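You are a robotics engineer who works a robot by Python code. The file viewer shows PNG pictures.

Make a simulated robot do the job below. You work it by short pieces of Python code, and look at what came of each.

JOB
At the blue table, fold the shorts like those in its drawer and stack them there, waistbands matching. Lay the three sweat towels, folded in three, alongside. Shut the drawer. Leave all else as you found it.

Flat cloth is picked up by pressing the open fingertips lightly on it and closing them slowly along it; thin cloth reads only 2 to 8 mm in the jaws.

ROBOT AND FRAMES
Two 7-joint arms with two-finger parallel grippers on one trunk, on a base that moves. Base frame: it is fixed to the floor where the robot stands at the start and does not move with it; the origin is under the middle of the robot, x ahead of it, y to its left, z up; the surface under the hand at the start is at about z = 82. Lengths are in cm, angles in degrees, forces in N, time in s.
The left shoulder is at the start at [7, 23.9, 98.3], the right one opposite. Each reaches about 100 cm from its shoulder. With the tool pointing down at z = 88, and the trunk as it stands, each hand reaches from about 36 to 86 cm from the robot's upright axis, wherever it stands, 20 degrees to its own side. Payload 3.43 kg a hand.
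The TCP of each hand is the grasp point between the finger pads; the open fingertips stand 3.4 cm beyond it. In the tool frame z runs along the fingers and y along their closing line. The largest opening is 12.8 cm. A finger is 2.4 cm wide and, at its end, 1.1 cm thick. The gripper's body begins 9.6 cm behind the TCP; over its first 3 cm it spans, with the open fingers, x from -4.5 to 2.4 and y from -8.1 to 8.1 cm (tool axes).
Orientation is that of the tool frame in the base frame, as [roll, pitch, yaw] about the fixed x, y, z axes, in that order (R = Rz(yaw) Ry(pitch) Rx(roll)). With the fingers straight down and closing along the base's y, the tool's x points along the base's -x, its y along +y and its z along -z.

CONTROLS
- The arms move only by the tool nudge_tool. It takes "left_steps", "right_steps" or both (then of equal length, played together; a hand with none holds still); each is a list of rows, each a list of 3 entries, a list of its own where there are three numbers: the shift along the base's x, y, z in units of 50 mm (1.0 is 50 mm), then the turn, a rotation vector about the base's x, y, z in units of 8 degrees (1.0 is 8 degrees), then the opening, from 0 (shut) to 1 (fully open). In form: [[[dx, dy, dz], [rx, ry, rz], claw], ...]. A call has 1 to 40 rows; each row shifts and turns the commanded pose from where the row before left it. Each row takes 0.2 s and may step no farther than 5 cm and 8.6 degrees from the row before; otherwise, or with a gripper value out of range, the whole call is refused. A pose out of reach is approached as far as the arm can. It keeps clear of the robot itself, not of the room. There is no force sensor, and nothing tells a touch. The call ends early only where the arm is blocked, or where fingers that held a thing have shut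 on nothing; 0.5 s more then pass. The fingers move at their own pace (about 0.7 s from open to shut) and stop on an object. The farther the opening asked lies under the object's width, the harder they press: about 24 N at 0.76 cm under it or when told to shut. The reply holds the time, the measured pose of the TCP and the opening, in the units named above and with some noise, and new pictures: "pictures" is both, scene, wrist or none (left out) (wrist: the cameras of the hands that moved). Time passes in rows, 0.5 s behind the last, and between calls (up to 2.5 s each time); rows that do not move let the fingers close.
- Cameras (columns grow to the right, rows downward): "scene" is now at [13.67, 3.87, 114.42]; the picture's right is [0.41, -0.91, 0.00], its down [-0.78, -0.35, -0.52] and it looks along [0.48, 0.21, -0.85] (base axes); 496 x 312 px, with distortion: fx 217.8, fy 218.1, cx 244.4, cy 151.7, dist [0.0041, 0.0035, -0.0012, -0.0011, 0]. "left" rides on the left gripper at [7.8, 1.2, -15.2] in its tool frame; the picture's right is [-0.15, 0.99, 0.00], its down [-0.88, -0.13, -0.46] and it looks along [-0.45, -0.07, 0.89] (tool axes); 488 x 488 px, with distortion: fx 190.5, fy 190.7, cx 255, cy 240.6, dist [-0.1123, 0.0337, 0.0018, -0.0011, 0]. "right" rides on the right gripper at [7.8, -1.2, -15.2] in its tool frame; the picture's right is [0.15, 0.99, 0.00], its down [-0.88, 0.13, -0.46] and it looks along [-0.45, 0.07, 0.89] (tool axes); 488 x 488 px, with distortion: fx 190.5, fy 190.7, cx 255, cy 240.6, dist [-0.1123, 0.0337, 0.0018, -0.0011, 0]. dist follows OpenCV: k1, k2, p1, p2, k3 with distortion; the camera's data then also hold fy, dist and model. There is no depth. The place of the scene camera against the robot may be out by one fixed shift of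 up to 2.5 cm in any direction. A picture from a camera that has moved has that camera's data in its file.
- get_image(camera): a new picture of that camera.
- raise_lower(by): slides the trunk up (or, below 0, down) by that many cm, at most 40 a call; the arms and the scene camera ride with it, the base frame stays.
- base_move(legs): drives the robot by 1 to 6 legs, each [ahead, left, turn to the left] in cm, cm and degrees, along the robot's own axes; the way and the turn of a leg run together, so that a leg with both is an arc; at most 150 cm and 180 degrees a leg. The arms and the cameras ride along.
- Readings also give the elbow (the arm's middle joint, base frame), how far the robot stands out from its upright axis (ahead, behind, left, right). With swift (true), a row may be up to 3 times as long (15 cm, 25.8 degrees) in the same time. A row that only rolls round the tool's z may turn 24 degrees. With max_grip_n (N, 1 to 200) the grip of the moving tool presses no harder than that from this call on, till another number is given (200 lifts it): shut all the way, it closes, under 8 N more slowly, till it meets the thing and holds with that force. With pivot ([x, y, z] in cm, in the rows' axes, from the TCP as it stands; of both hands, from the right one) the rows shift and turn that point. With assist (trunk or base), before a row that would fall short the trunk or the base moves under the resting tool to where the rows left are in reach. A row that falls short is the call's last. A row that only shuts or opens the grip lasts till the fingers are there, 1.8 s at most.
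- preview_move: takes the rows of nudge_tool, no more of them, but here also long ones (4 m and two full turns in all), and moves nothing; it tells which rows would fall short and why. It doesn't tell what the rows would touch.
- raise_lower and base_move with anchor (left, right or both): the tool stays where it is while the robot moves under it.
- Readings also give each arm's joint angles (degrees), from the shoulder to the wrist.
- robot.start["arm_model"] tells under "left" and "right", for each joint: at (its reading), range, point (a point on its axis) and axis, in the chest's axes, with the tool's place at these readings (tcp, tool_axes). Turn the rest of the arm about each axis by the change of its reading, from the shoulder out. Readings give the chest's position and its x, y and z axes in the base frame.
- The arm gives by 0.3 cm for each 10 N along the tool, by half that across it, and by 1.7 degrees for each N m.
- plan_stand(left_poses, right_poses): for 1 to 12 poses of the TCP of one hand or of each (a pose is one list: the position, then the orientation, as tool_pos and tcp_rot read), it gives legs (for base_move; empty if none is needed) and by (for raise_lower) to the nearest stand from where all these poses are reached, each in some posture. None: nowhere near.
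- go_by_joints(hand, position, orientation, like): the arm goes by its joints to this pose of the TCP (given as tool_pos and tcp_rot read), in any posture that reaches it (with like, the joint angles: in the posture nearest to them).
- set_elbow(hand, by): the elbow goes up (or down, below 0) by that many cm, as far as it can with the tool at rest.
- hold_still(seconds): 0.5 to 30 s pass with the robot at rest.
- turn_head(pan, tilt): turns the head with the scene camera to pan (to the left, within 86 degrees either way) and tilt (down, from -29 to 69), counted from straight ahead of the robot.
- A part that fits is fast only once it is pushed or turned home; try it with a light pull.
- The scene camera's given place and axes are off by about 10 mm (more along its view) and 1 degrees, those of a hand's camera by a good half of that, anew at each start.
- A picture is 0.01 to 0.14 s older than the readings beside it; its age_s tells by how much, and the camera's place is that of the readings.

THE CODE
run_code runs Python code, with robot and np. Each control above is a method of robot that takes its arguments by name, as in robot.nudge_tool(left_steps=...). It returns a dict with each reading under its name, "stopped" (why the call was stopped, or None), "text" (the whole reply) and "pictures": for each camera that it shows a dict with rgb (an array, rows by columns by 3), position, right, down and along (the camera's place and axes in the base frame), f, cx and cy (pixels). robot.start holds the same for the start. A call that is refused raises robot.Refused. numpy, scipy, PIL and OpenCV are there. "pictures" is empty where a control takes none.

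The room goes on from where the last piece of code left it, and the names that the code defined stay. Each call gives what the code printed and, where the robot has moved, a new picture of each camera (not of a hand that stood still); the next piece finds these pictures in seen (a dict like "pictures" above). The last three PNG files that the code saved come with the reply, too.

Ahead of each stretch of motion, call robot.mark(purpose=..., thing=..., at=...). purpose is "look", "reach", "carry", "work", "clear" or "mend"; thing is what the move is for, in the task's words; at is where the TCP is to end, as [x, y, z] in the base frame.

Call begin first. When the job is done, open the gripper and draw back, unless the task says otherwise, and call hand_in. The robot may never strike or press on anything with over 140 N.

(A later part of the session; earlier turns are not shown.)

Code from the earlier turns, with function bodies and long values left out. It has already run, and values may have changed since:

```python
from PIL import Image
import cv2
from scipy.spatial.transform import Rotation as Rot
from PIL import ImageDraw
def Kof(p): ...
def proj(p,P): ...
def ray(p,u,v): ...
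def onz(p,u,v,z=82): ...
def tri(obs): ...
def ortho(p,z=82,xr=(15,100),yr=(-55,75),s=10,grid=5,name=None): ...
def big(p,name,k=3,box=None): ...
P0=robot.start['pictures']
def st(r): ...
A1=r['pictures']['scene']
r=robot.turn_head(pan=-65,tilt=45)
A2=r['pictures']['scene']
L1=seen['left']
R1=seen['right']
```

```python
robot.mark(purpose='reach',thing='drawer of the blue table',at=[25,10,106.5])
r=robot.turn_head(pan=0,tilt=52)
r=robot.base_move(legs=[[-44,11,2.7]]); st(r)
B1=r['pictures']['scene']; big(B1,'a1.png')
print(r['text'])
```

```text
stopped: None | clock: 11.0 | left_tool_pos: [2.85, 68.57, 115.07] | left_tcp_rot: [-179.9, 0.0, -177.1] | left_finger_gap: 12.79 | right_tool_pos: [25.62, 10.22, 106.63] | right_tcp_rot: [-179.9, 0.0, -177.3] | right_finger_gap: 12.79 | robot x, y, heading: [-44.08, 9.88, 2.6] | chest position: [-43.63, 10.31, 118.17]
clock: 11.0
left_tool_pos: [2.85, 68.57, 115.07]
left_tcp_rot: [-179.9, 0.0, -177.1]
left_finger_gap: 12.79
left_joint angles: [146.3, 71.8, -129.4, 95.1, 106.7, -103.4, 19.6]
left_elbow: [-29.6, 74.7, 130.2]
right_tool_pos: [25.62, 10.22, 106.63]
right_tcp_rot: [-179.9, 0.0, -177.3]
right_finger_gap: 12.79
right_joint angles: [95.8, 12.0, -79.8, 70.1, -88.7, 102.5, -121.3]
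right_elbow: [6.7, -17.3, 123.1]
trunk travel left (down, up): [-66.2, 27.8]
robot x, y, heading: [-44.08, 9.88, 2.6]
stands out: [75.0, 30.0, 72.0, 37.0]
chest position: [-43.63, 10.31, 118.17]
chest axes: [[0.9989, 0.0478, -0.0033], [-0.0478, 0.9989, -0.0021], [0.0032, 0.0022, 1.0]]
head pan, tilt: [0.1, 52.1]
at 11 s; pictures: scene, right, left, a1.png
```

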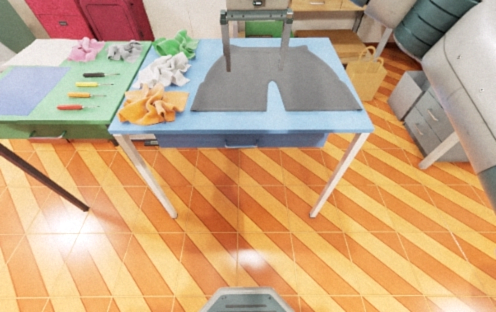

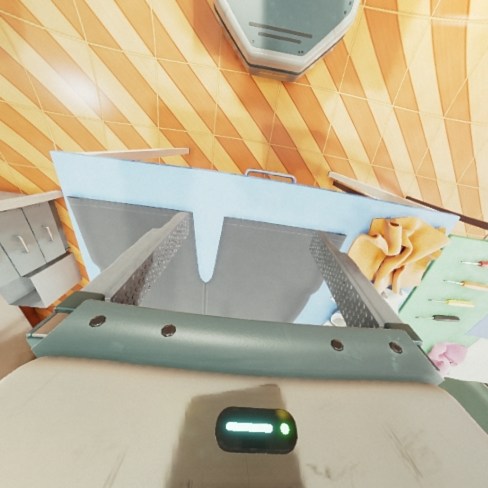

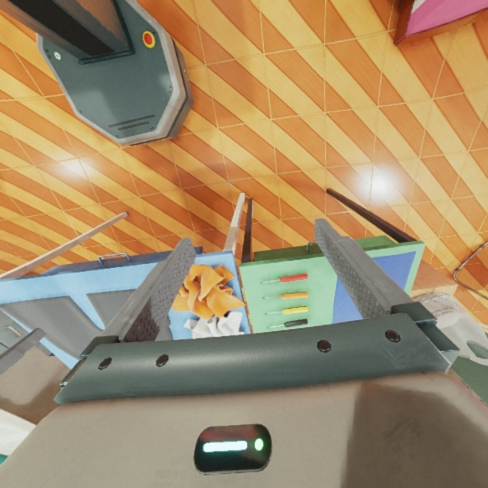

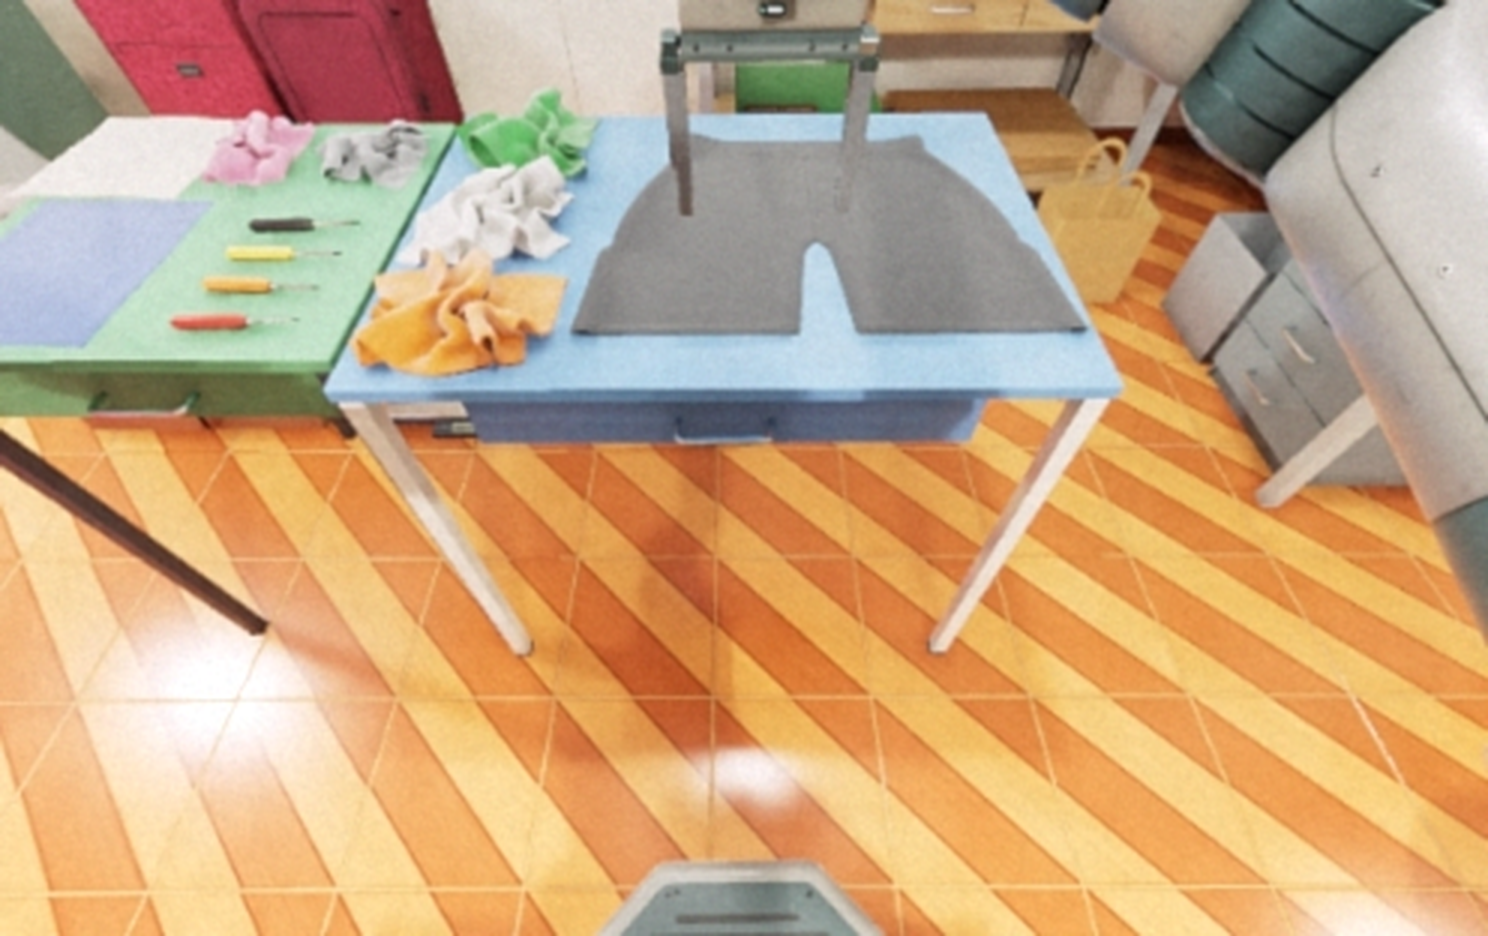

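```python
L2=seen['left'];R2=seen['right'];B1=seen['scene']
big(B1,'a1.png',10,(190,115,290,165));big(R2,'a2.png',10,(220,150,320,200));big(L2,'a3.png',8,(30,230,220,290))
```

```text
at 11 s; pictures: a1.png, a2.png, a3.png
```

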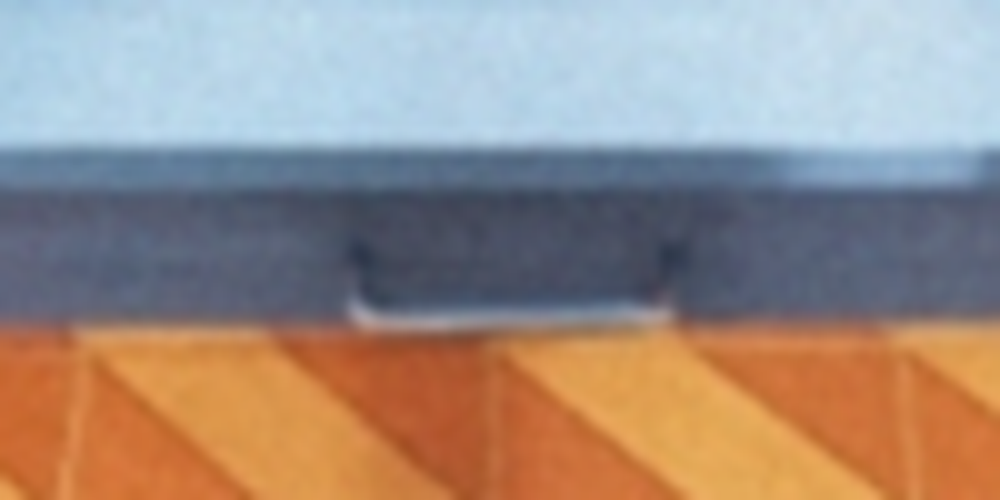

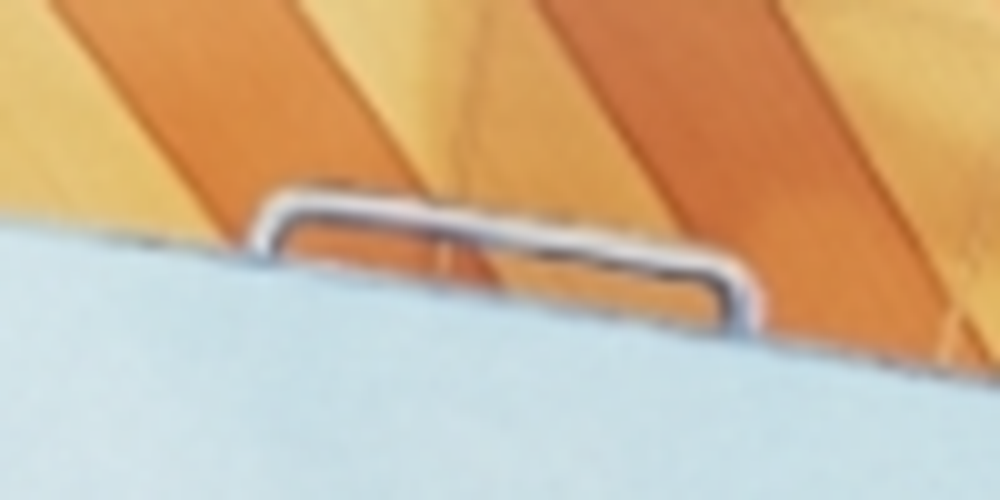

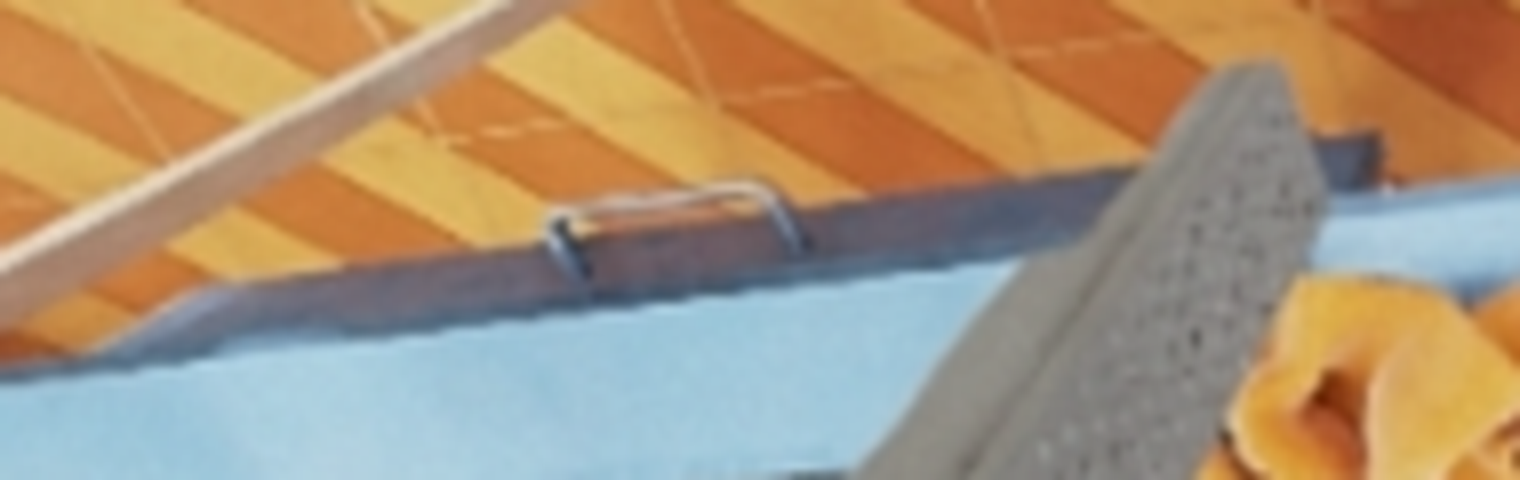

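```python
def px(X,Y,k=3,o=(0,0)): return (o[0]+X/k-.5,o[1]+Y/k-.5)
S0=P0['scene']
a=[(B1,*px(355,320,10,(190,115))),(R2,*px(752,268,10,(220,150))),(L2,*px(765,183,8,(30,230))),(S0,*px(562,603))]
b=[(B1,*px(672,315,10,(190,115))),(R2,*px(280,195,10,(220,150))),(L2,*px(540,215,8,(30,230))),(S0,*px(735,668))]
for o in (a,b):
    print(tri(o)); print(tri(o[1:3])); print(tri([o[0],o[3]]))
print('drawer corners', tri([(B1,*px(481,442)),(L2,*px(1380,132,8,(30,230)))]), tri([(B1,*px(970,441)),(L2,*px(210,288,8,(30,230)))]))
ortho(R2,name='o1.png',xr=(0,85));ortho(L2,name='o2.png',xr=(0,85));ortho(B1,name='o3.png',xr=(0,95))
```

```text
(array([22.53, 19.93, 73.41]), [array([ 1.9, -2.6]), array([ 1.6, -0.7]), array([ 0.6, -3.6]), array([ 0.8, -2.6])])
(array([23.13, 19.6 , 74.13]), [array([0.2, 1.9]), array([-0.7, -1.1])])
(array([22.41, 20.58, 71.84]), [array([0.4, 0.2]), array([-0.5, -0.6])])
(array([23.15,  8.13, 73.66]), [array([ 2.2, -2.6]), array([ 1.4, -0.6]), array([ 0.8, -3.2]), array([-0.4, -2.7])])
(array([23.63,  7.98, 74.54]), [array([0.3, 1.6]), array([-0.7, -0.9])])
(array([23.25,  8.45, 71.81]), [array([1.1, 0.3]), array([-1.7, -1.4])])
drawer corners (array([25.29, 46.88, 68.44]), [array([ 1., -3.]), array([ 0.6, -3.3])]) (array([ 28.11, -17.69,  69.18]), [array([ 0.8, -2.9]), array([ 1.2, -2.8])])
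at 11 s; pictures: o1.png, o2.png, o3.png
```

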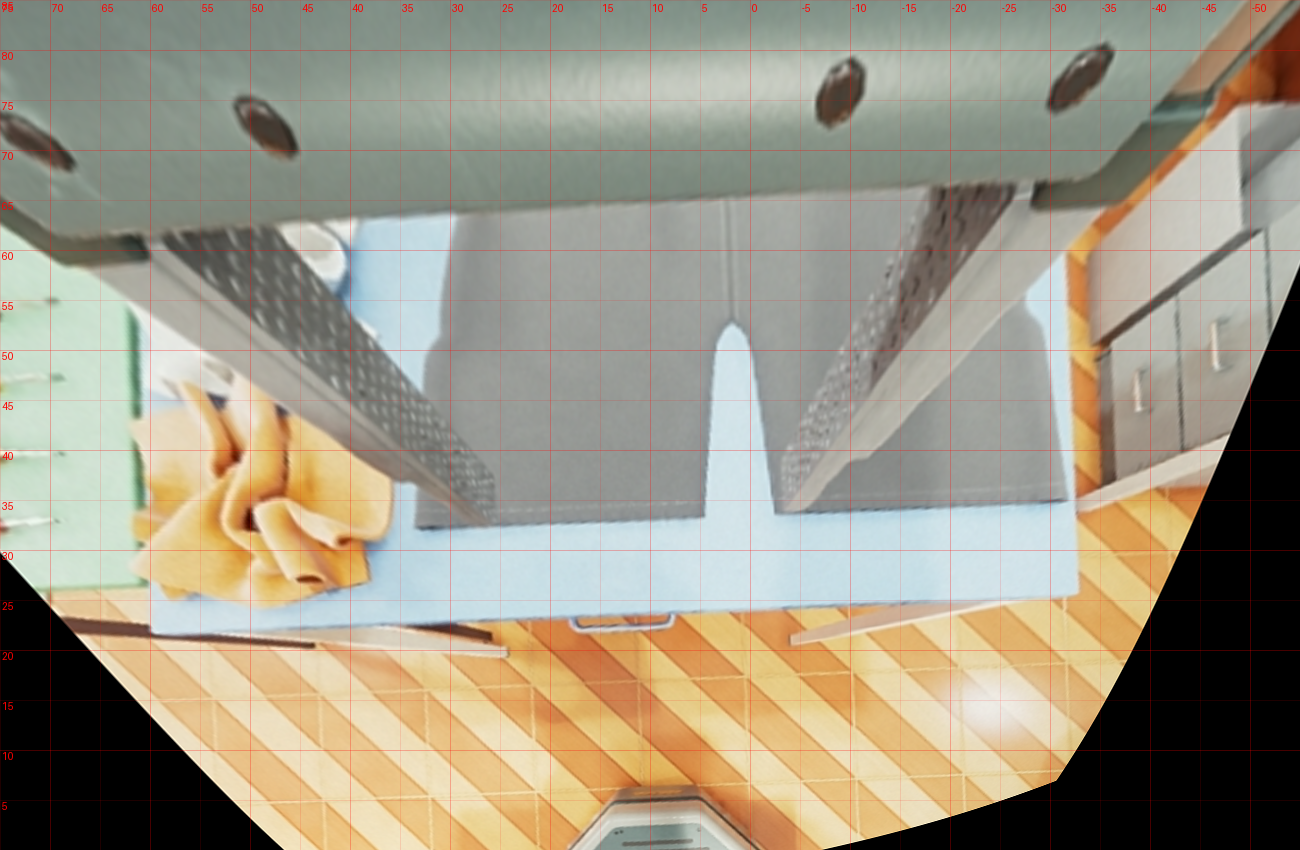

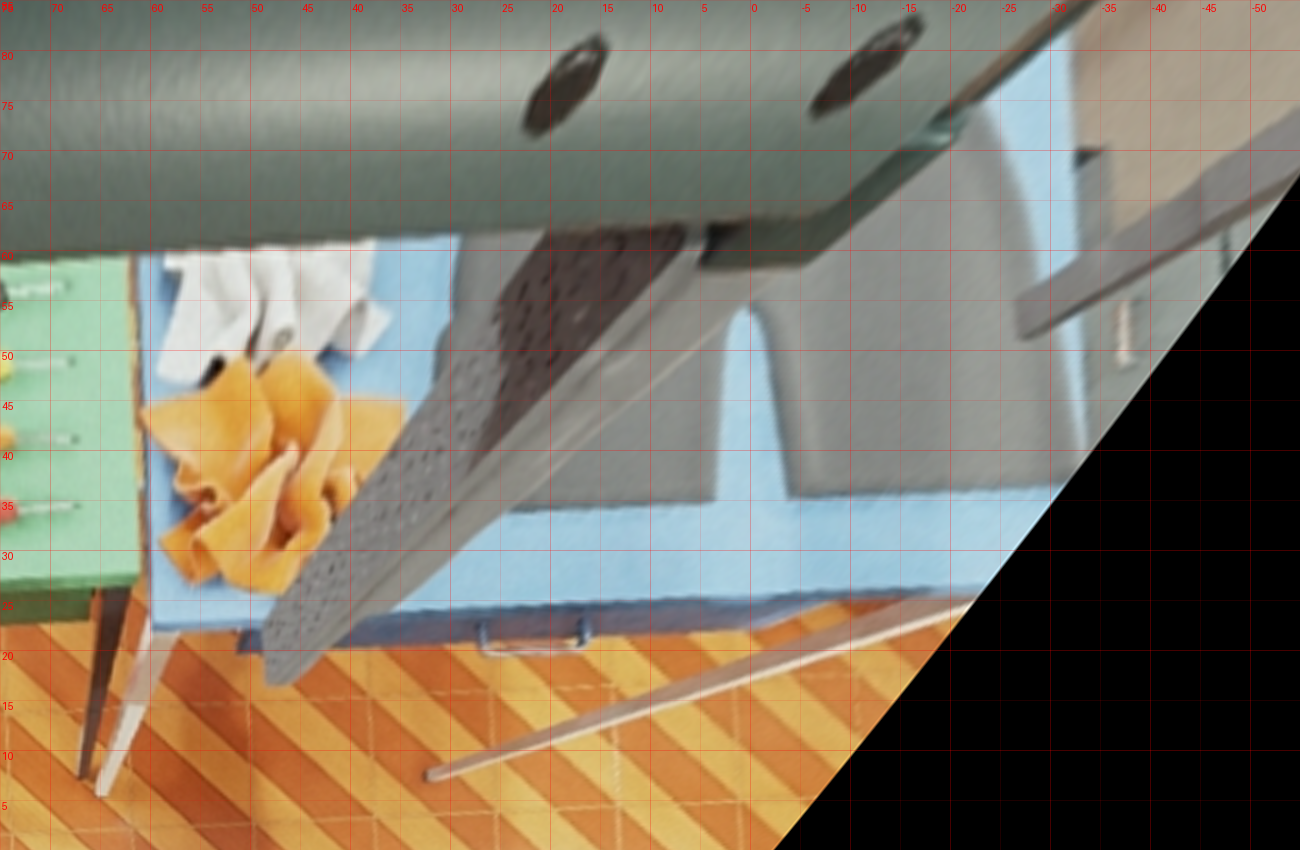

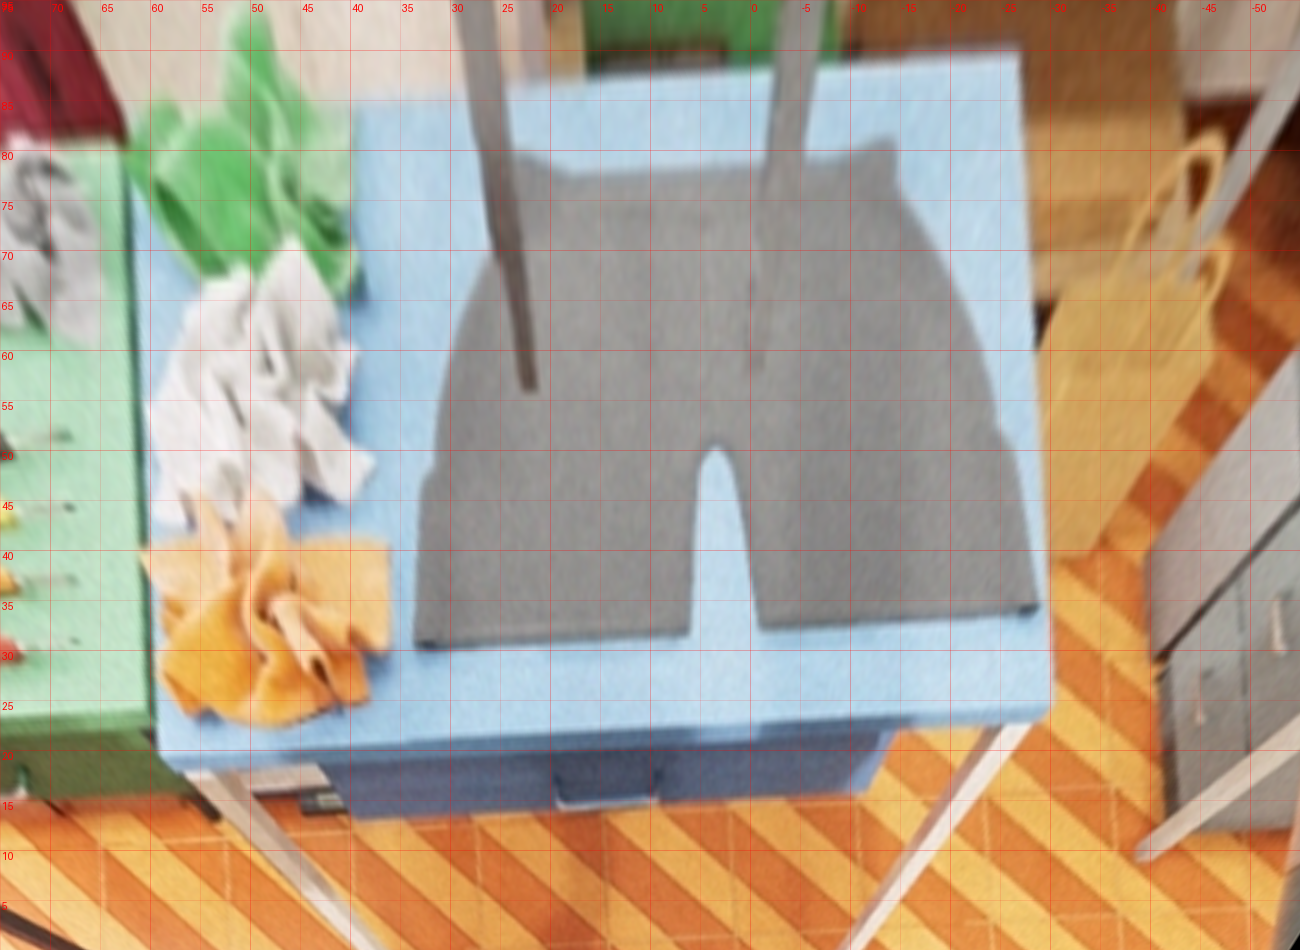

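```python
def Rm(rpy): return Rot.from_euler('xyz',rpy,degrees=True).as_matrix()
def tips(pos,rpy,gap):
    R=Rm(rpy); return np.array([np.array(pos)+R@np.array([sx*1.2,sy*gap/2,3.4]) for sy in(-1,1) for sx in(1,-1)])
def overlay(p,pts,name,k=6,box=None):
    im=Image.fromarray(p['rgb']); box=box or (0,0,im.width,im.height)
    im=im.crop(box); im=im.resize((im.width*k,im.height*k),Image.LANCZOS); D=ImageDraw.Draw(im)
    for i,(u,v) in enumerate(proj(p,pts)):
        X=(u+.5-box[0])*k;Y=(v+.5-box[1])*k; D.ellipse([X-3,Y-3,X+3,Y+3],outline='red',fill='red'); D.text((X+5,Y-5),str(i),fill='red')
    im.save(name)
overlay(R2,tips(r['right_tool_pos'],r['right_tcp_rot'],12.79),'a1.png',8,(160,195,345,275))
overlay(L1,tips([49.71,56.18,115.02],[-179.9,-0.1,-179.9],12.79),'a2.png',8,(160,195,345,275))
overlay(B1,tips(r['right_tool_pos'],r['right_tcp_rot'],12.79),'a3.png',12,(210,0,310,85))
```

```text
at 11 s; pictures: a1.png, a2.png, a3.png
```

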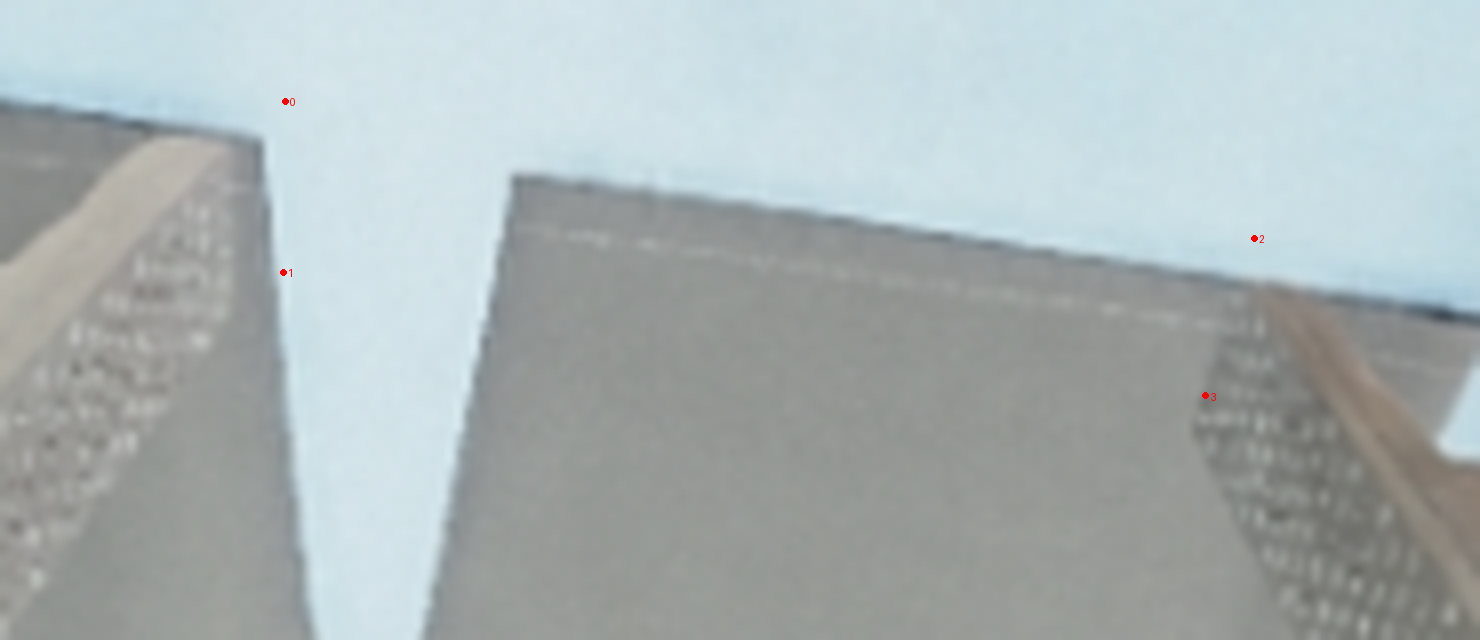

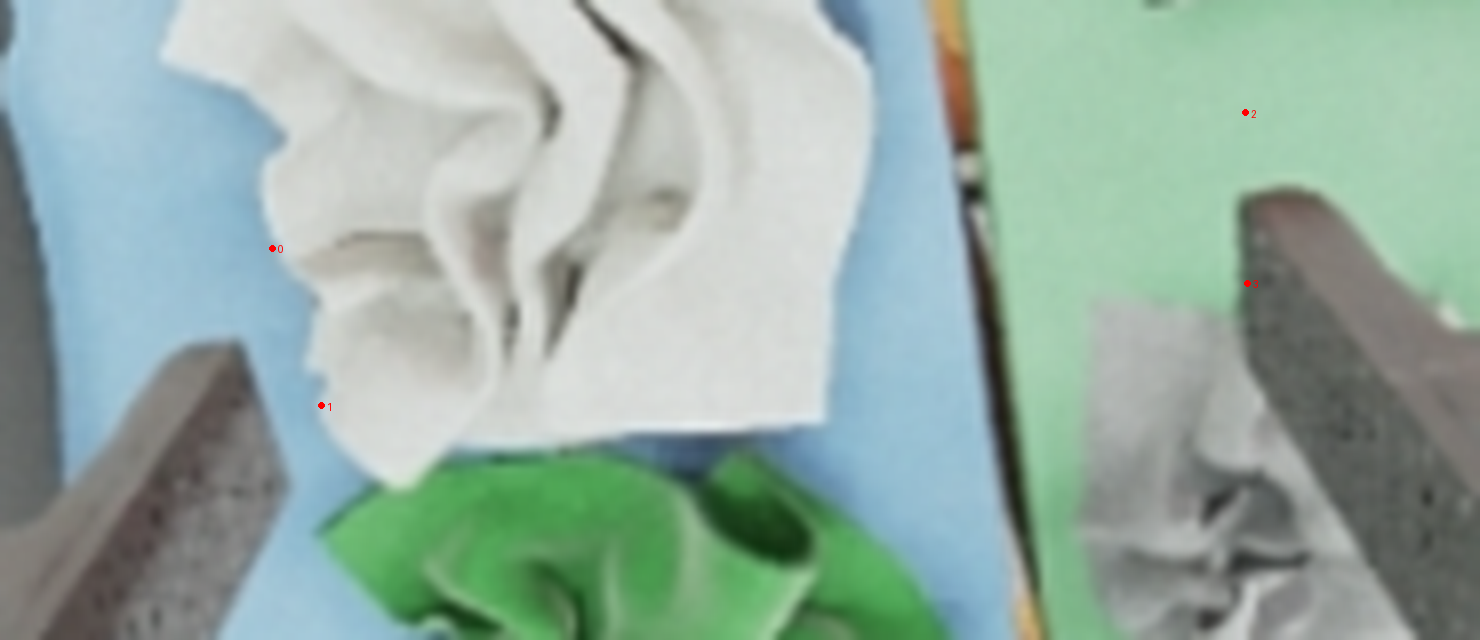

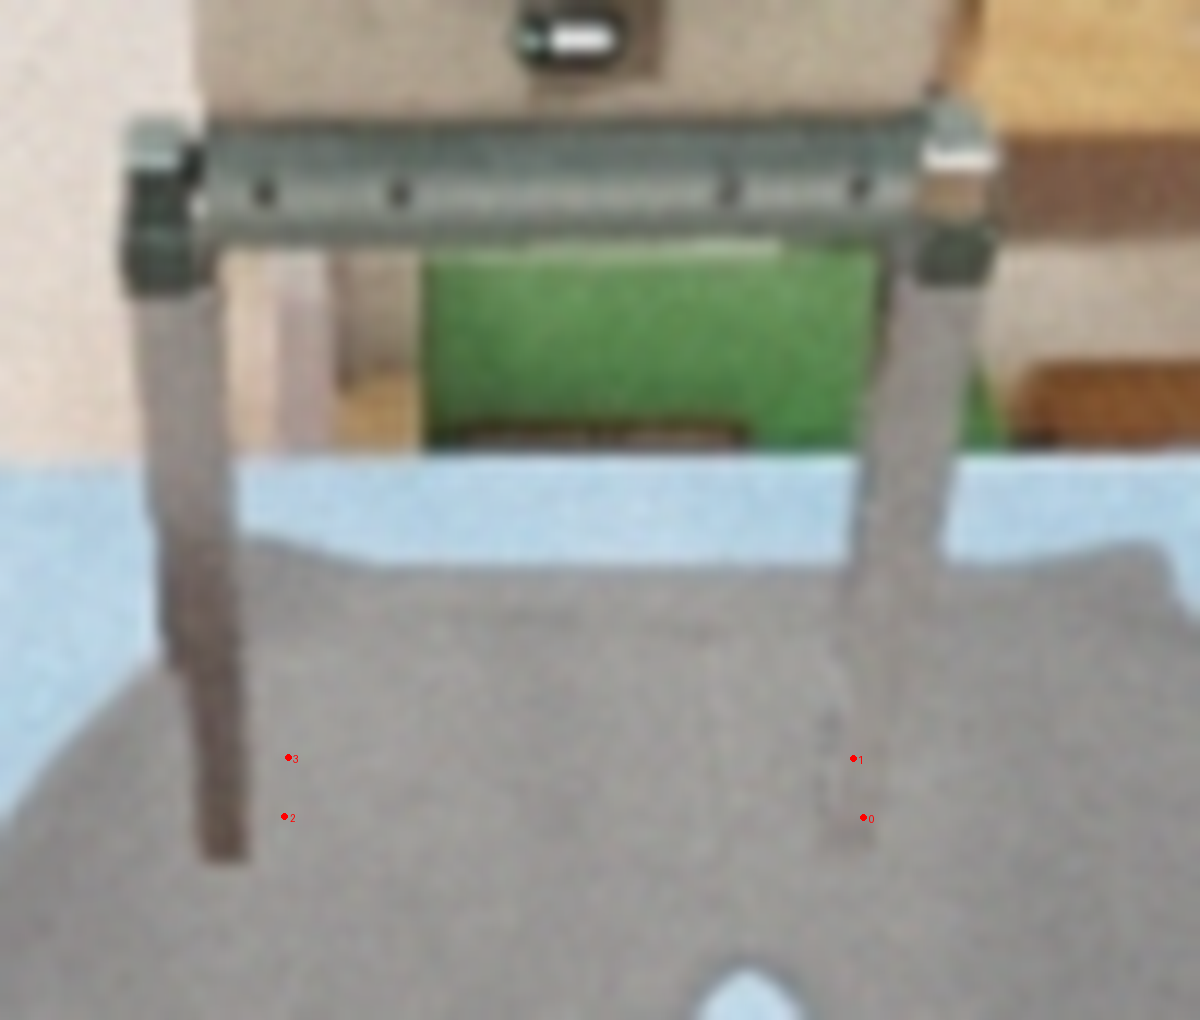

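```python
from scipy.optimize import least_squares
PICS=[('scene',S0),('scene',A1),('scene',A2),('scene',B1),('left',P0['left']),('left',L1),('left',L2),('right',P0['right']),('right',R1),('right',R2)]
def patch(p,c,half,s):
    n=int(half*s); r_,c_=np.mgrid[-n:n+1,-n:n+1]
    P=np.stack([c[0]-r_/s,c[1]-c_/s,np.full(r_.shape,c[2])],-1).reshape(-1,3)
    uv=proj(p,P).reshape(2*n+1,2*n+1,2).astype(np.float32)
    H,W=p['rgb'].shape[:2]
    ok=(uv[...,0]>0)&(uv[...,0]<W-1)&(uv[...,1]>0)&(uv[...,1]<H-1)
    return cv2.remap(p['rgb'],uv[...,0],uv[...,1],cv2.INTER_CUBIC),ok
# features: (name, xyz in ref picture's ortho, ref index, pictures)
F=[('hemLL',(32.3,33.4,82),9,[0,1,3,4,5]),('hemLI',(33.3,4.6,82),9,[0,1,2,3,5,6]),('hemRI',(33.7,-2.4,82),9,[0,1,2,3,5,6]),
('hemRR',(35,-31.6,82),9,[1,2,3]),('crotch',(52.9,1.8,82),9,[0,1,3,5,6,8]),('FL',(21.6,59.9,82),9,[0,3,5,6]),('FR',(25.6,-32.6,82),9,[2,3]),
('orange',(43.8,34.6,82),5,[0,1,3,4,6]),('white',(52,36,82),5,[0,1,3,4,6,8]),('notchL',(50.5,31.3,82),5,[0,1,3,4,8,9]),('notchR',(52,-28,82),8,[1,2,3,9]),
('waistL',(76.5,23.5,82),8,[0,1,7]),('BR',(90.7,-28,82),1,[0,2,3,5]),('sd1',(39.5,68.5,82),5,[0,3,4,6,9]),('sd2',(47.1,68.8,82),5,[0,3,4,6,9]),('sd3',(54.6,69,82),5,[0,1,3,4,6,9]),('sd0',(32.8,68,82),5,[0,3,4,6,9])]
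def feat(im):
    f=cv2.GaussianBlur(im.astype(np.float32),(0,0),1.2); return f
OBS=[];tiles=[]
for fi,(n,c,ref,others) in enumerate(F):
    T,ok=patch(PICS[ref][1],c,2.6,10); row=[]
    OBS.append((fi,ref,proj(PICS[ref][1],c)[0])); row.append((T,f'{n} ref{ref}'))
    for j in others:
        S,ok=patch(PICS[j][1],c,8,10)
        m=cv2.matchTemplate(feat(S),feat(T),cv2.TM_CCOEFF_NORMED); _,mx,_,loc=cv2.minMaxLoc(m)
        dx=-(loc[1]-(m.shape[0]-1)/2)/10; dy=-(loc[0]-(m.shape[1]-1)/2)/10
        c2=(c[0]+dx,c[1]+dy,c[2]); row.append((patch(PICS[j][1],c2,2.6,10)[0],f'{j} {mx:.2f}'))
        if mx>0.6: OBS.append((fi,j,proj(PICS[j][1],c2)[0]))
    tiles.append(row)
M=Image.new('RGB',(14*108,9*122),'white');D=ImageDraw.Draw(M)
for i,row in enumerate(tiles):
    for j,(t,l) in enumerate(row):
        x=(j+7*(i//9))*108;y=(i%9)*122;M.paste(Image.fromarray(t).resize((106,106)),(x,y+12));D.text((x,y),l,fill='black');D.ellipse([x+51,y+63,x+55,y+67],fill='red')
M.save('a1.png')
```

```text
at 11 s; pictures: a1.png
```

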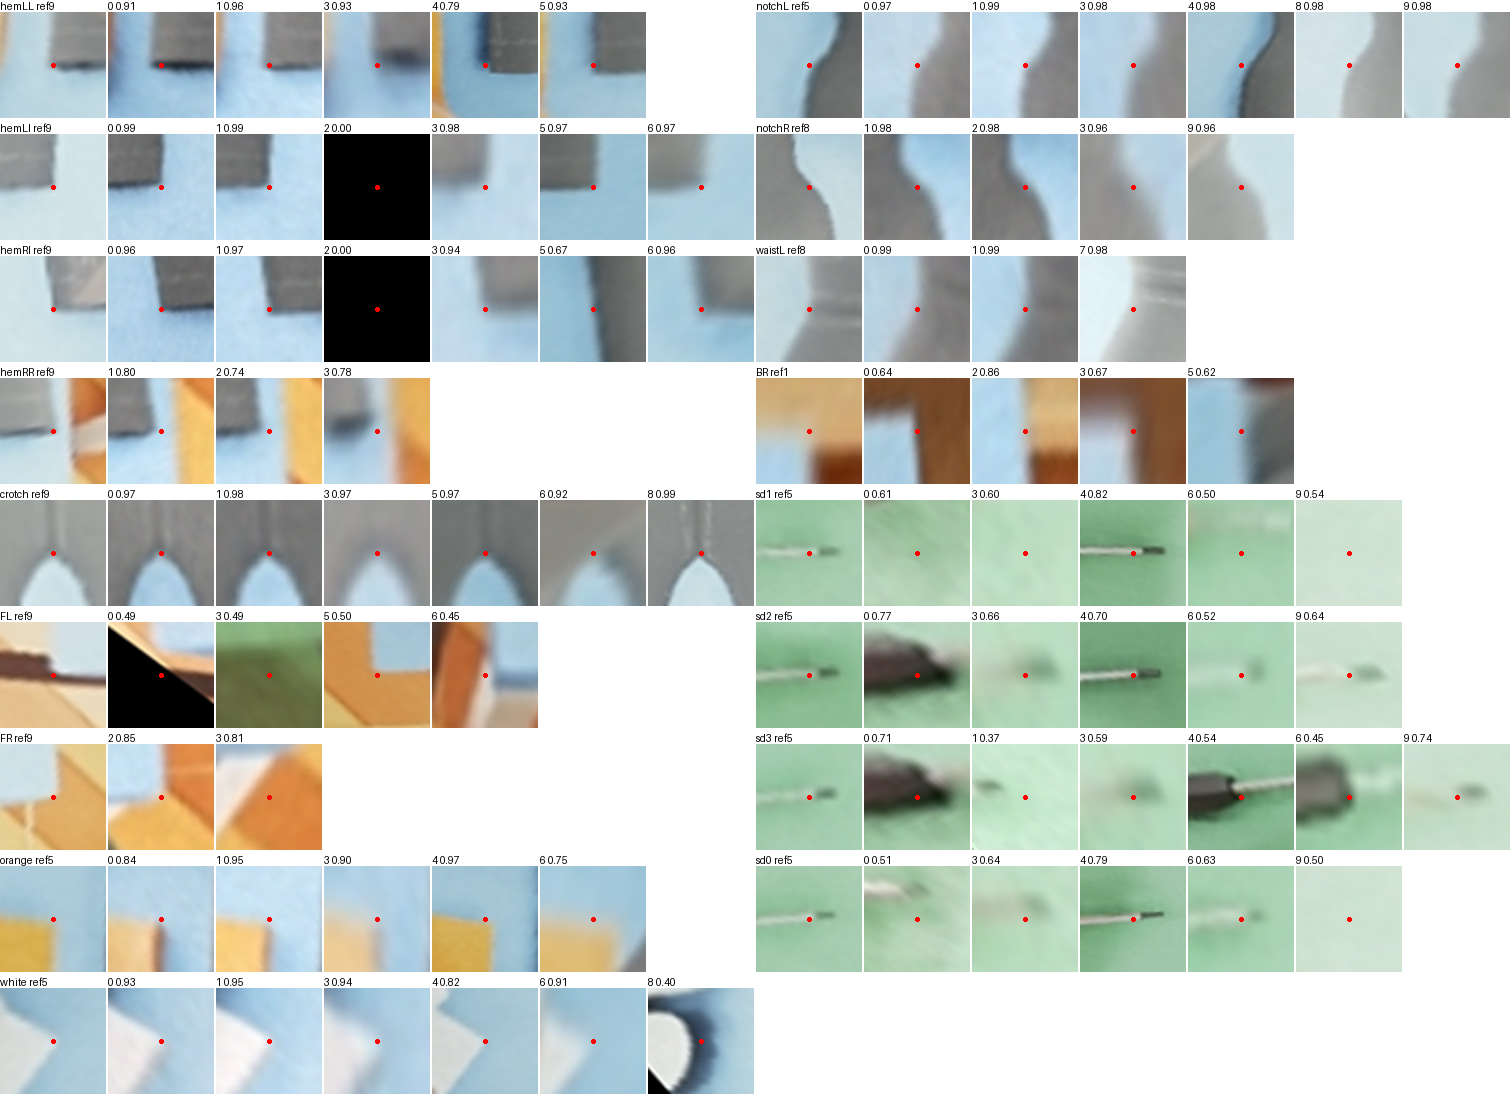

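```python
names=[f[0] for f in F]
bad={('hemRI',5),('crotch',6),('orange',6),('hemLL',4),('hemLL',0)}
OB=[(names[fi],j,uv) for fi,j,uv in OBS if names[fi] in('hemLL','hemLI','hemRI','crotch','orange','white','notchL','notchR','waistL') and (names[fi],j) not in bad]
def mo(n,j,x,y): OB.append((n,j,proj(PICS[j][1],(x,y,82))[0]))
def mp(n,j,X,Y): OB.append((n,j,np.array(px(X,Y))))
mp('FL',0,12,348);mp('FL',3,326,390);mo('FL',5,22.2,59.3);mo('FL',9,21.7,59.9);mo('FL',6,22.8,59.8)
mo('FR',9,25.6,-32.8);mp('FR',2,682,693);mp('FR',3,1122,386)
mp('BR',0,1414,89);mp('BR',1,936,354);mp('BR',2,162,486);mp('BR',3,988,113);mo('BR',5,94.1,-31.2)
mp('BL',1,272,377);mo('BL',5,89.7,62.2);mo('BL',8,88.4,62.5)
mo('hemRR',9,35,-31.7);mp('hemRR',1,1115,785);mp('hemRR',2,583,666);mp('hemRR',3,1087,327)
for n,L in dict(sd0=[(4,32.8,66.9),(5,33,66.6),(6,34.4,67),(9,32.9,68.8),(0,31.1,66.3)],sd1=[(4,39.5,67.3),(5,39.5,66.9),(6,41,67.1),(9,39.6,68.8),(0,37.4,66.4)],sd2=[(4,47.3,67.6),(5,47.1,67.2),(6,48.8,67.4),(9,47.2,68.6),(0,44.8,66.4)],sd3=[(4,55,68),(5,54.8,67.6),(9,54.9,69),(0,51.8,66.8),(1,52,66.8)]).items():
    for j,x,y in L: mo(n,j,x,y)
for n,o in(('hL',a),('hR',b)):
    for j,(p,u,v) in zip((3,9,6,0),o): OB.append((n,j,np.array([u,v])))
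NM=sorted(set(o[0] for o in OB))
X0=np.array([tri([(PICS[j][1],*uv) for n2,j,uv in OB if n2==n])[0] for n in NM])
def corr(p,c,sh=None):
    Rc=np.stack([p['right'],p['down'],p['along']],1); R2_=Rc@Rot.from_rotvec(np.radians(c[:3])).as_matrix()
    q=dict(p); q['position']=p['position']+Rc@c[3:6]+(0 if sh is None else sh); q['right'],q['down'],q['along']=R2_.T; return q
tipR=[px(X,Y,8,(160,195)) for X,Y in[(233,143),(232,305),(1250,283),(1192,428)]]
tipL=[px(X,Y,8,(160,195)) for X,Y in[(242,343),(290,488),(1240,200),(1248,360)]]
def tips2(pos,rpy,gap,hw):
    R=Rm(rpy); return np.array([np.array(pos)+R@np.array([sx*hw,sy*gap/2,3.4]) for sy in(-1,1) for sx in(1,-1)])
def res(x,verbose=False):
    C={'scene':x[0:6],'left':x[6:12],'right':x[12:18]};sh=x[18:21];od=np.r_[x[21:23],0];hw=x[23];X=x[24:].reshape(-1,3)
    Q=[corr(p,C[c],(sh if c=='scene' else 0)+(od if j in(3,6,9) else 0*od)) for j,(c,p) in enumerate(PICS)]
    e=[ (proj(Q[j],X[NM.index(n)])[0]-uv)/0.6 for n,j,uv in OB]
    if verbose: print([(n,j,np.round(ee*.6,1)) for (n,j,uv),ee in zip(OB,e) if np.abs(ee).max()>2])
    tR=tips2([25.62,10.22,106.63],[-179.9,0,-177.3],12.79,hw)+od
    t=[(proj(Q[9],tR)-tipR).ravel()/1,(proj(Q[5],tips2([49.71,56.18,115.02],[-179.9,-0.1,-179.9],12.79,hw))-tipL).ravel()/1,(proj(Q[3],tR[[2,0]])-[px(250,862,12,(210,0)),px(820,853,12,(210,0))]).ravel()/1]
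    if verbose: print(np.round(np.concatenate(t),1))
    zs=X[[NM.index(n) for n in('FL','FR','BL','BR')],2]
    return np.concatenate(e+t+[x[0:3]/1,x[3:6]/1,x[6:9]/.6,x[9:12]/.6,x[12:15]/.6,x[15:18]/.6,sh/1.2,od/.4,[(hw-1.15)/.1],(zs-zs.mean())/.05])
s=least_squares(res,np.r_[np.zeros(23),1.15,X0.ravel()],loss='soft_l1')
res(s.x,True);print(np.round(s.x[:24],2),s.cost)
for n,X in zip(NM,s.x[24:].reshape(-1,3)):print(n,np.round(X,2))
```

```text
[('waistL', 8, array([ 1.4, -3.2])), ('waistL', 1, array([-0.3,  1.3]))]
[-0.1 -0.3  0.1 -0.  -0.6 -0.6  0.8  0.2  0.5  0.   0.6  0.1 -0.1  0.
 -0.8 -0.1 -0.1 -0.9  0.1 -0.7]
[ 0.13  0.09  0.85  0.41  0.32  0.48  0.11  0.16  0.46  0.17 -1.1   0.44
  0.    0.16  0.2   0.32 -0.53  0.87 -0.1  -0.01  1.28 -0.06 -0.1   1.12] 36.77879940896042
BL [88.33 62.56 81.47]
BR [ 91.82 -29.31  81.46]
FL [21.61 59.93 81.45]
FR [ 25.17 -31.78  81.46]
crotch [51.95  2.23 81.72]
hL [22.5  20.   72.93]
hR [23.11  7.98 72.83]
hemLI [32.71  5.03 81.57]
hemLL [31.89 33.24 81.79]
hemRI [33.19 -1.89 81.64]
hemRR [ 34.13 -29.98  82.28]
notchL [49.42 32.31 81.75]
notchR [ 52.01 -27.03  81.73]
orange [42.86 35.64 81.88]
sd0 [32.45 67.03 82.43]
sd1 [38.86 67.32 82.38]
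sd2 [46.4  67.58 82.19]
sd3 [53.81 67.96 82.16]
waistL [75.1  23.04 82.39]
white [50.79 36.91 82.22]
at 11 s; pictures: none, as the robot has not moved
```

```python
CAL={'scene':s.x[0:6].copy(),'left':s.x[6:12].copy(),'right':s.x[12:18].copy()};SH=s.x[18:21].copy()
def cal(p,c): return corr(p,CAL[c],SH if c=='scene' else None)
def G(c): return cal(robot.get_image(camera=c)['pictures'][c],c)
ZT=81.5
big(L2,'a1.png',6,(0,0,220,160))
print(r['text'][:50])
```

```text
clock: 11.0
left_tool_pos: [2.85, 68.57, 115.07]
l
at 11 s; pictures: a1.png
```

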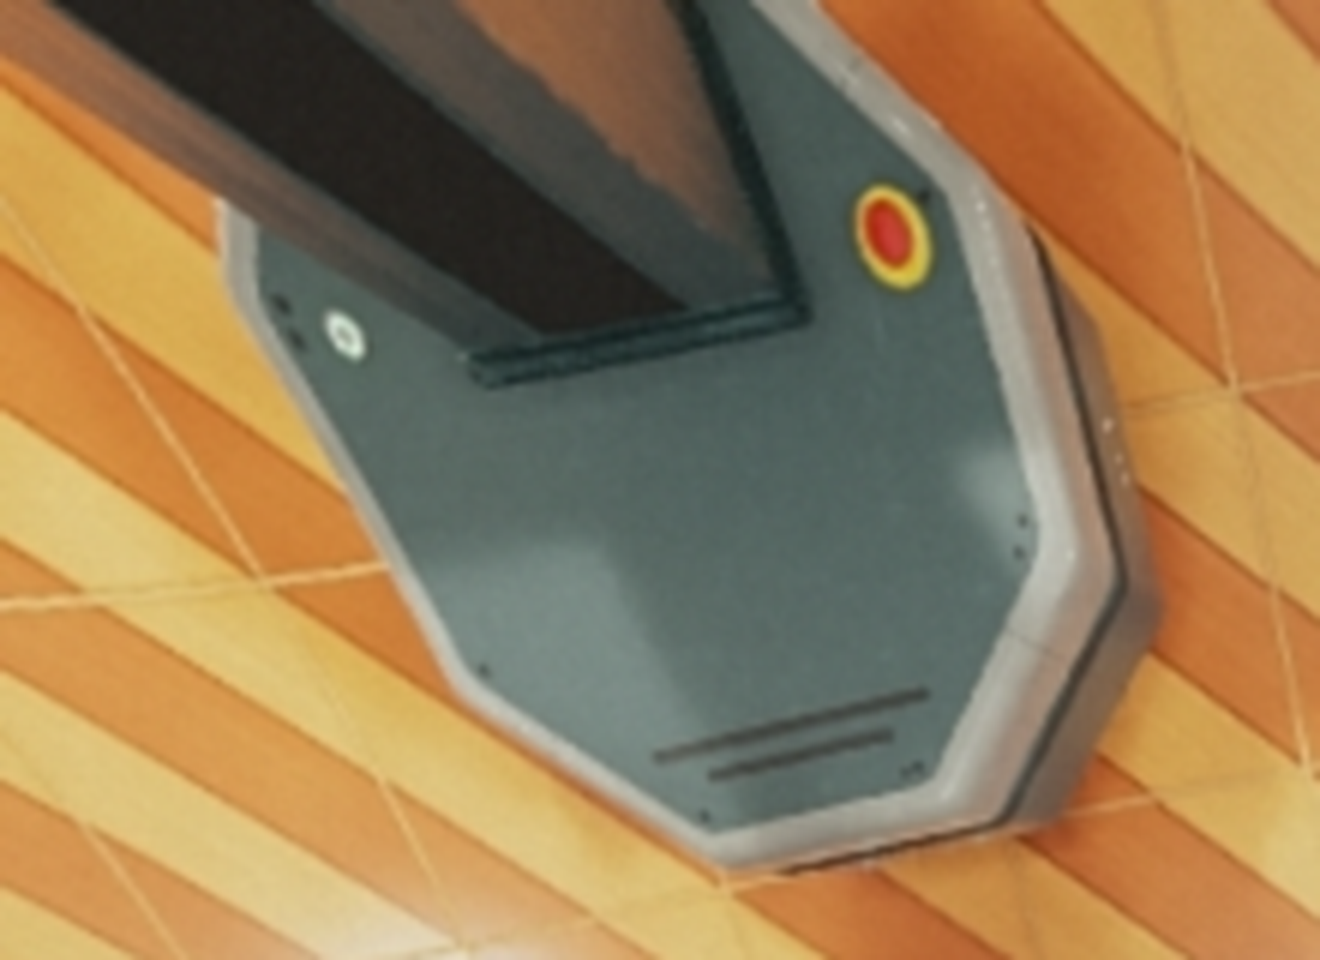

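```python
Lc=cal(L1,'left');Lc2=cal(L2,'left')
th=np.radians(2.7);Rr=Rm([0,0,2.7])
for z in(15,20,25,30):
    print(z,[np.round(Rr.T@(onz(Lc2,*px(X,Y,6),z)-[-44.08,9.88,0]),1) for X,Y in[(485,350),(775,288),(710,832),(935,785)]])
# state + path helpers
S={'r':r}
def pose(h): 
    r=S['r']; return np.array(r[h+'_tool_pos'],float),Rm(r[h+'_tcp_rot'])
CMD={h:[*pose(h),1.0] for h in('left','right')}
def Rt(z,y):
    z=np.array(z,float);z/=np.linalg.norm(z);y=np.array(y,float);y=y-z*(y@z);y/=np.linalg.norm(y);return np.stack([np.cross(y,z),y,z],1)
def rpy(R): return np.round(Rot.from_matrix(R).as_euler('xyz',degrees=True),2).tolist()
def rows_from(start,seq):
    p,R,g=start;out=[]
    for p2,R2_,g2 in seq:
        out.append([((np.array(p2)-p)/5).tolist(),(np.degrees(Rot.from_matrix(R2_@R.T).as_rotvec())/8).tolist(),float(np.clip(g2,0,1))]);p=np.array(p2,float);R=R2_
    return out
def interp(a,b,n):
    rv=Rot.from_matrix(b[1]@a[1].T).as_rotvec()
    return [(a[0]+(np.array(b[0])-a[0])*i/n,Rot.from_rotvec(rv*i/n).as_matrix()@a[1],a[2]+(b[2]-a[2])*i/n) for i in range(1,n+1)]
def nsteps(a,b,v=4.5,w=8):
    return max(1,int(np.ceil(np.linalg.norm(np.array(b[0])-a[0])/v-1e-6)),int(np.ceil(np.degrees(Rot.from_matrix(b[1]@a[1].T).magnitude())/w-1e-6)))
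def plan(wps,v=4.5,w=8):
    """wps: list of dicts {'left':(p,R,g),'right':..., 'n':, 'v':}; None entries keep the value"""
    hands=[h for h in('left','right') if any(h in x for x in wps)]
    cur={h:tuple(CMD[h]) for h in hands};seq={h:[] for h in hands}
    for x in wps:
        tg={}
        for h in hands:
            t=x.get(h,(None,None,None)); tg[h]=tuple(cur[h][i] if t[i] is None else (np.array(t[i],float) if i<2 else t[i]) for i in range(3))
        n=max([x.get('n',1)]+[nsteps(cur[h],tg[h],x.get('v',v),w) for h in hands])
        for h in hands: seq[h]+=interp(cur[h],tg[h],n);cur[h]=tg[h]
    return seq
def prev(wps,**k):
    seq=plan(wps,**k); r=robot.preview_move(**{h+'_steps':rows_from(CMD[h],q) for h,q in seq.items()}); print(r['text']); return r
def sync():
    for h in('left','right'): CMD[h][0],CMD[h][1]=pose(h)
def run(seq,**k):
    n=len(next(iter(seq.values())))
    for i in range(0,n,40):
        r=robot.nudge_tool(**{h+'_steps':rows_from(CMD[h],q[i:i+40]) for h,q in seq.items()},**k); S['r']=r
        for h,q in seq.items(): CMD[h]=list(q[min(i+40,n)-1])
        if r['stopped']: print(r['text']); sync(); raise RuntimeError(r['stopped'])
    for h in seq:
        p,R=pose(h); print(h,p,r[h+'_tcp_rot'],'err',np.round(p-CMD[h][0],2),round(np.degrees(Rot.from_matrix(R@CMD[h][1].T).magnitude()),1),'gap',r[h+'_finger_gap'],'elb',r[h+'_elbow'],'t',r['clock'])
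    return r
def go(wps,v=4.5,w=8,**k): return run(plan(wps,v,w),**k)
TH=2.25;RT=Rm([0,0,TH]);ex,ey,ez=RT.T
HB=np.array([22.8,14.0,72.85])
for pit in(35,45):
  for sg in(1,-1):
    z=ex*np.cos(np.radians(pit))-ez*np.sin(np.radians(pit));Rh=Rt(z,sg*ez)
    print('---',pit,sg,rpy(Rh))
    prev([{'right':(HB-z*12,Rh,.4)},{'right':(HB-z*1.8,Rh,.4)},{'right':(HB-z*1.8-ex*35,Rh,.4)}])
```

```text
15 [array([-11.6, -18.2,  15. ]), array([-12. ,   6.1,  15. ]), array([ 23. , -16.6,  15. ]), array([23.5,  6.1, 15. ])]
20 [array([ -9.3, -14.9,  20. ]), array([-9.7,  8.3, 20. ]), array([ 23.8, -13.4,  20. ]), array([24.2,  8.3, 20. ])]
25 [array([ -7. , -11.5,  25. ]), array([-7.4, 10.6, 25. ]), array([ 24.6, -10.1,  25. ]), array([25. , 10.6, 25. ])]
30 [array([-4.7, -8.2, 30. ]), array([-5.1, 12.9, 30. ]), array([25.4, -6.9, 30. ]), array([25.8, 12.9, 30. ])]
--- 35 1 [125.0, 0.0, 92.25]
right hand would fall short: row 23, 24 (row 23: joint 3, 6 at its end (1 is at the shoulder); short by 2.3 cm and 0.0 degrees; another posture of the arm reaches the last pose; with assist the robot looks for a place from which the rows are in reach)
--- 35 -1 [-125.0, 0.0, -87.75]
right hand would fall short: row 23, 24 (row 23: joint 3, 6 at its end (1 is at the shoulder); short by 2.2 cm and 0.0 degrees; another posture of the arm reaches the last pose; with assist the robot looks for a place from which the rows are in reach)
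--- 45 1 [135.0, 0.0, 92.25]
every row is in reach
--- 45 -1 [-135.0, 0.0, -87.75]
every row is in reach
at 11 s; pictures: scene
```

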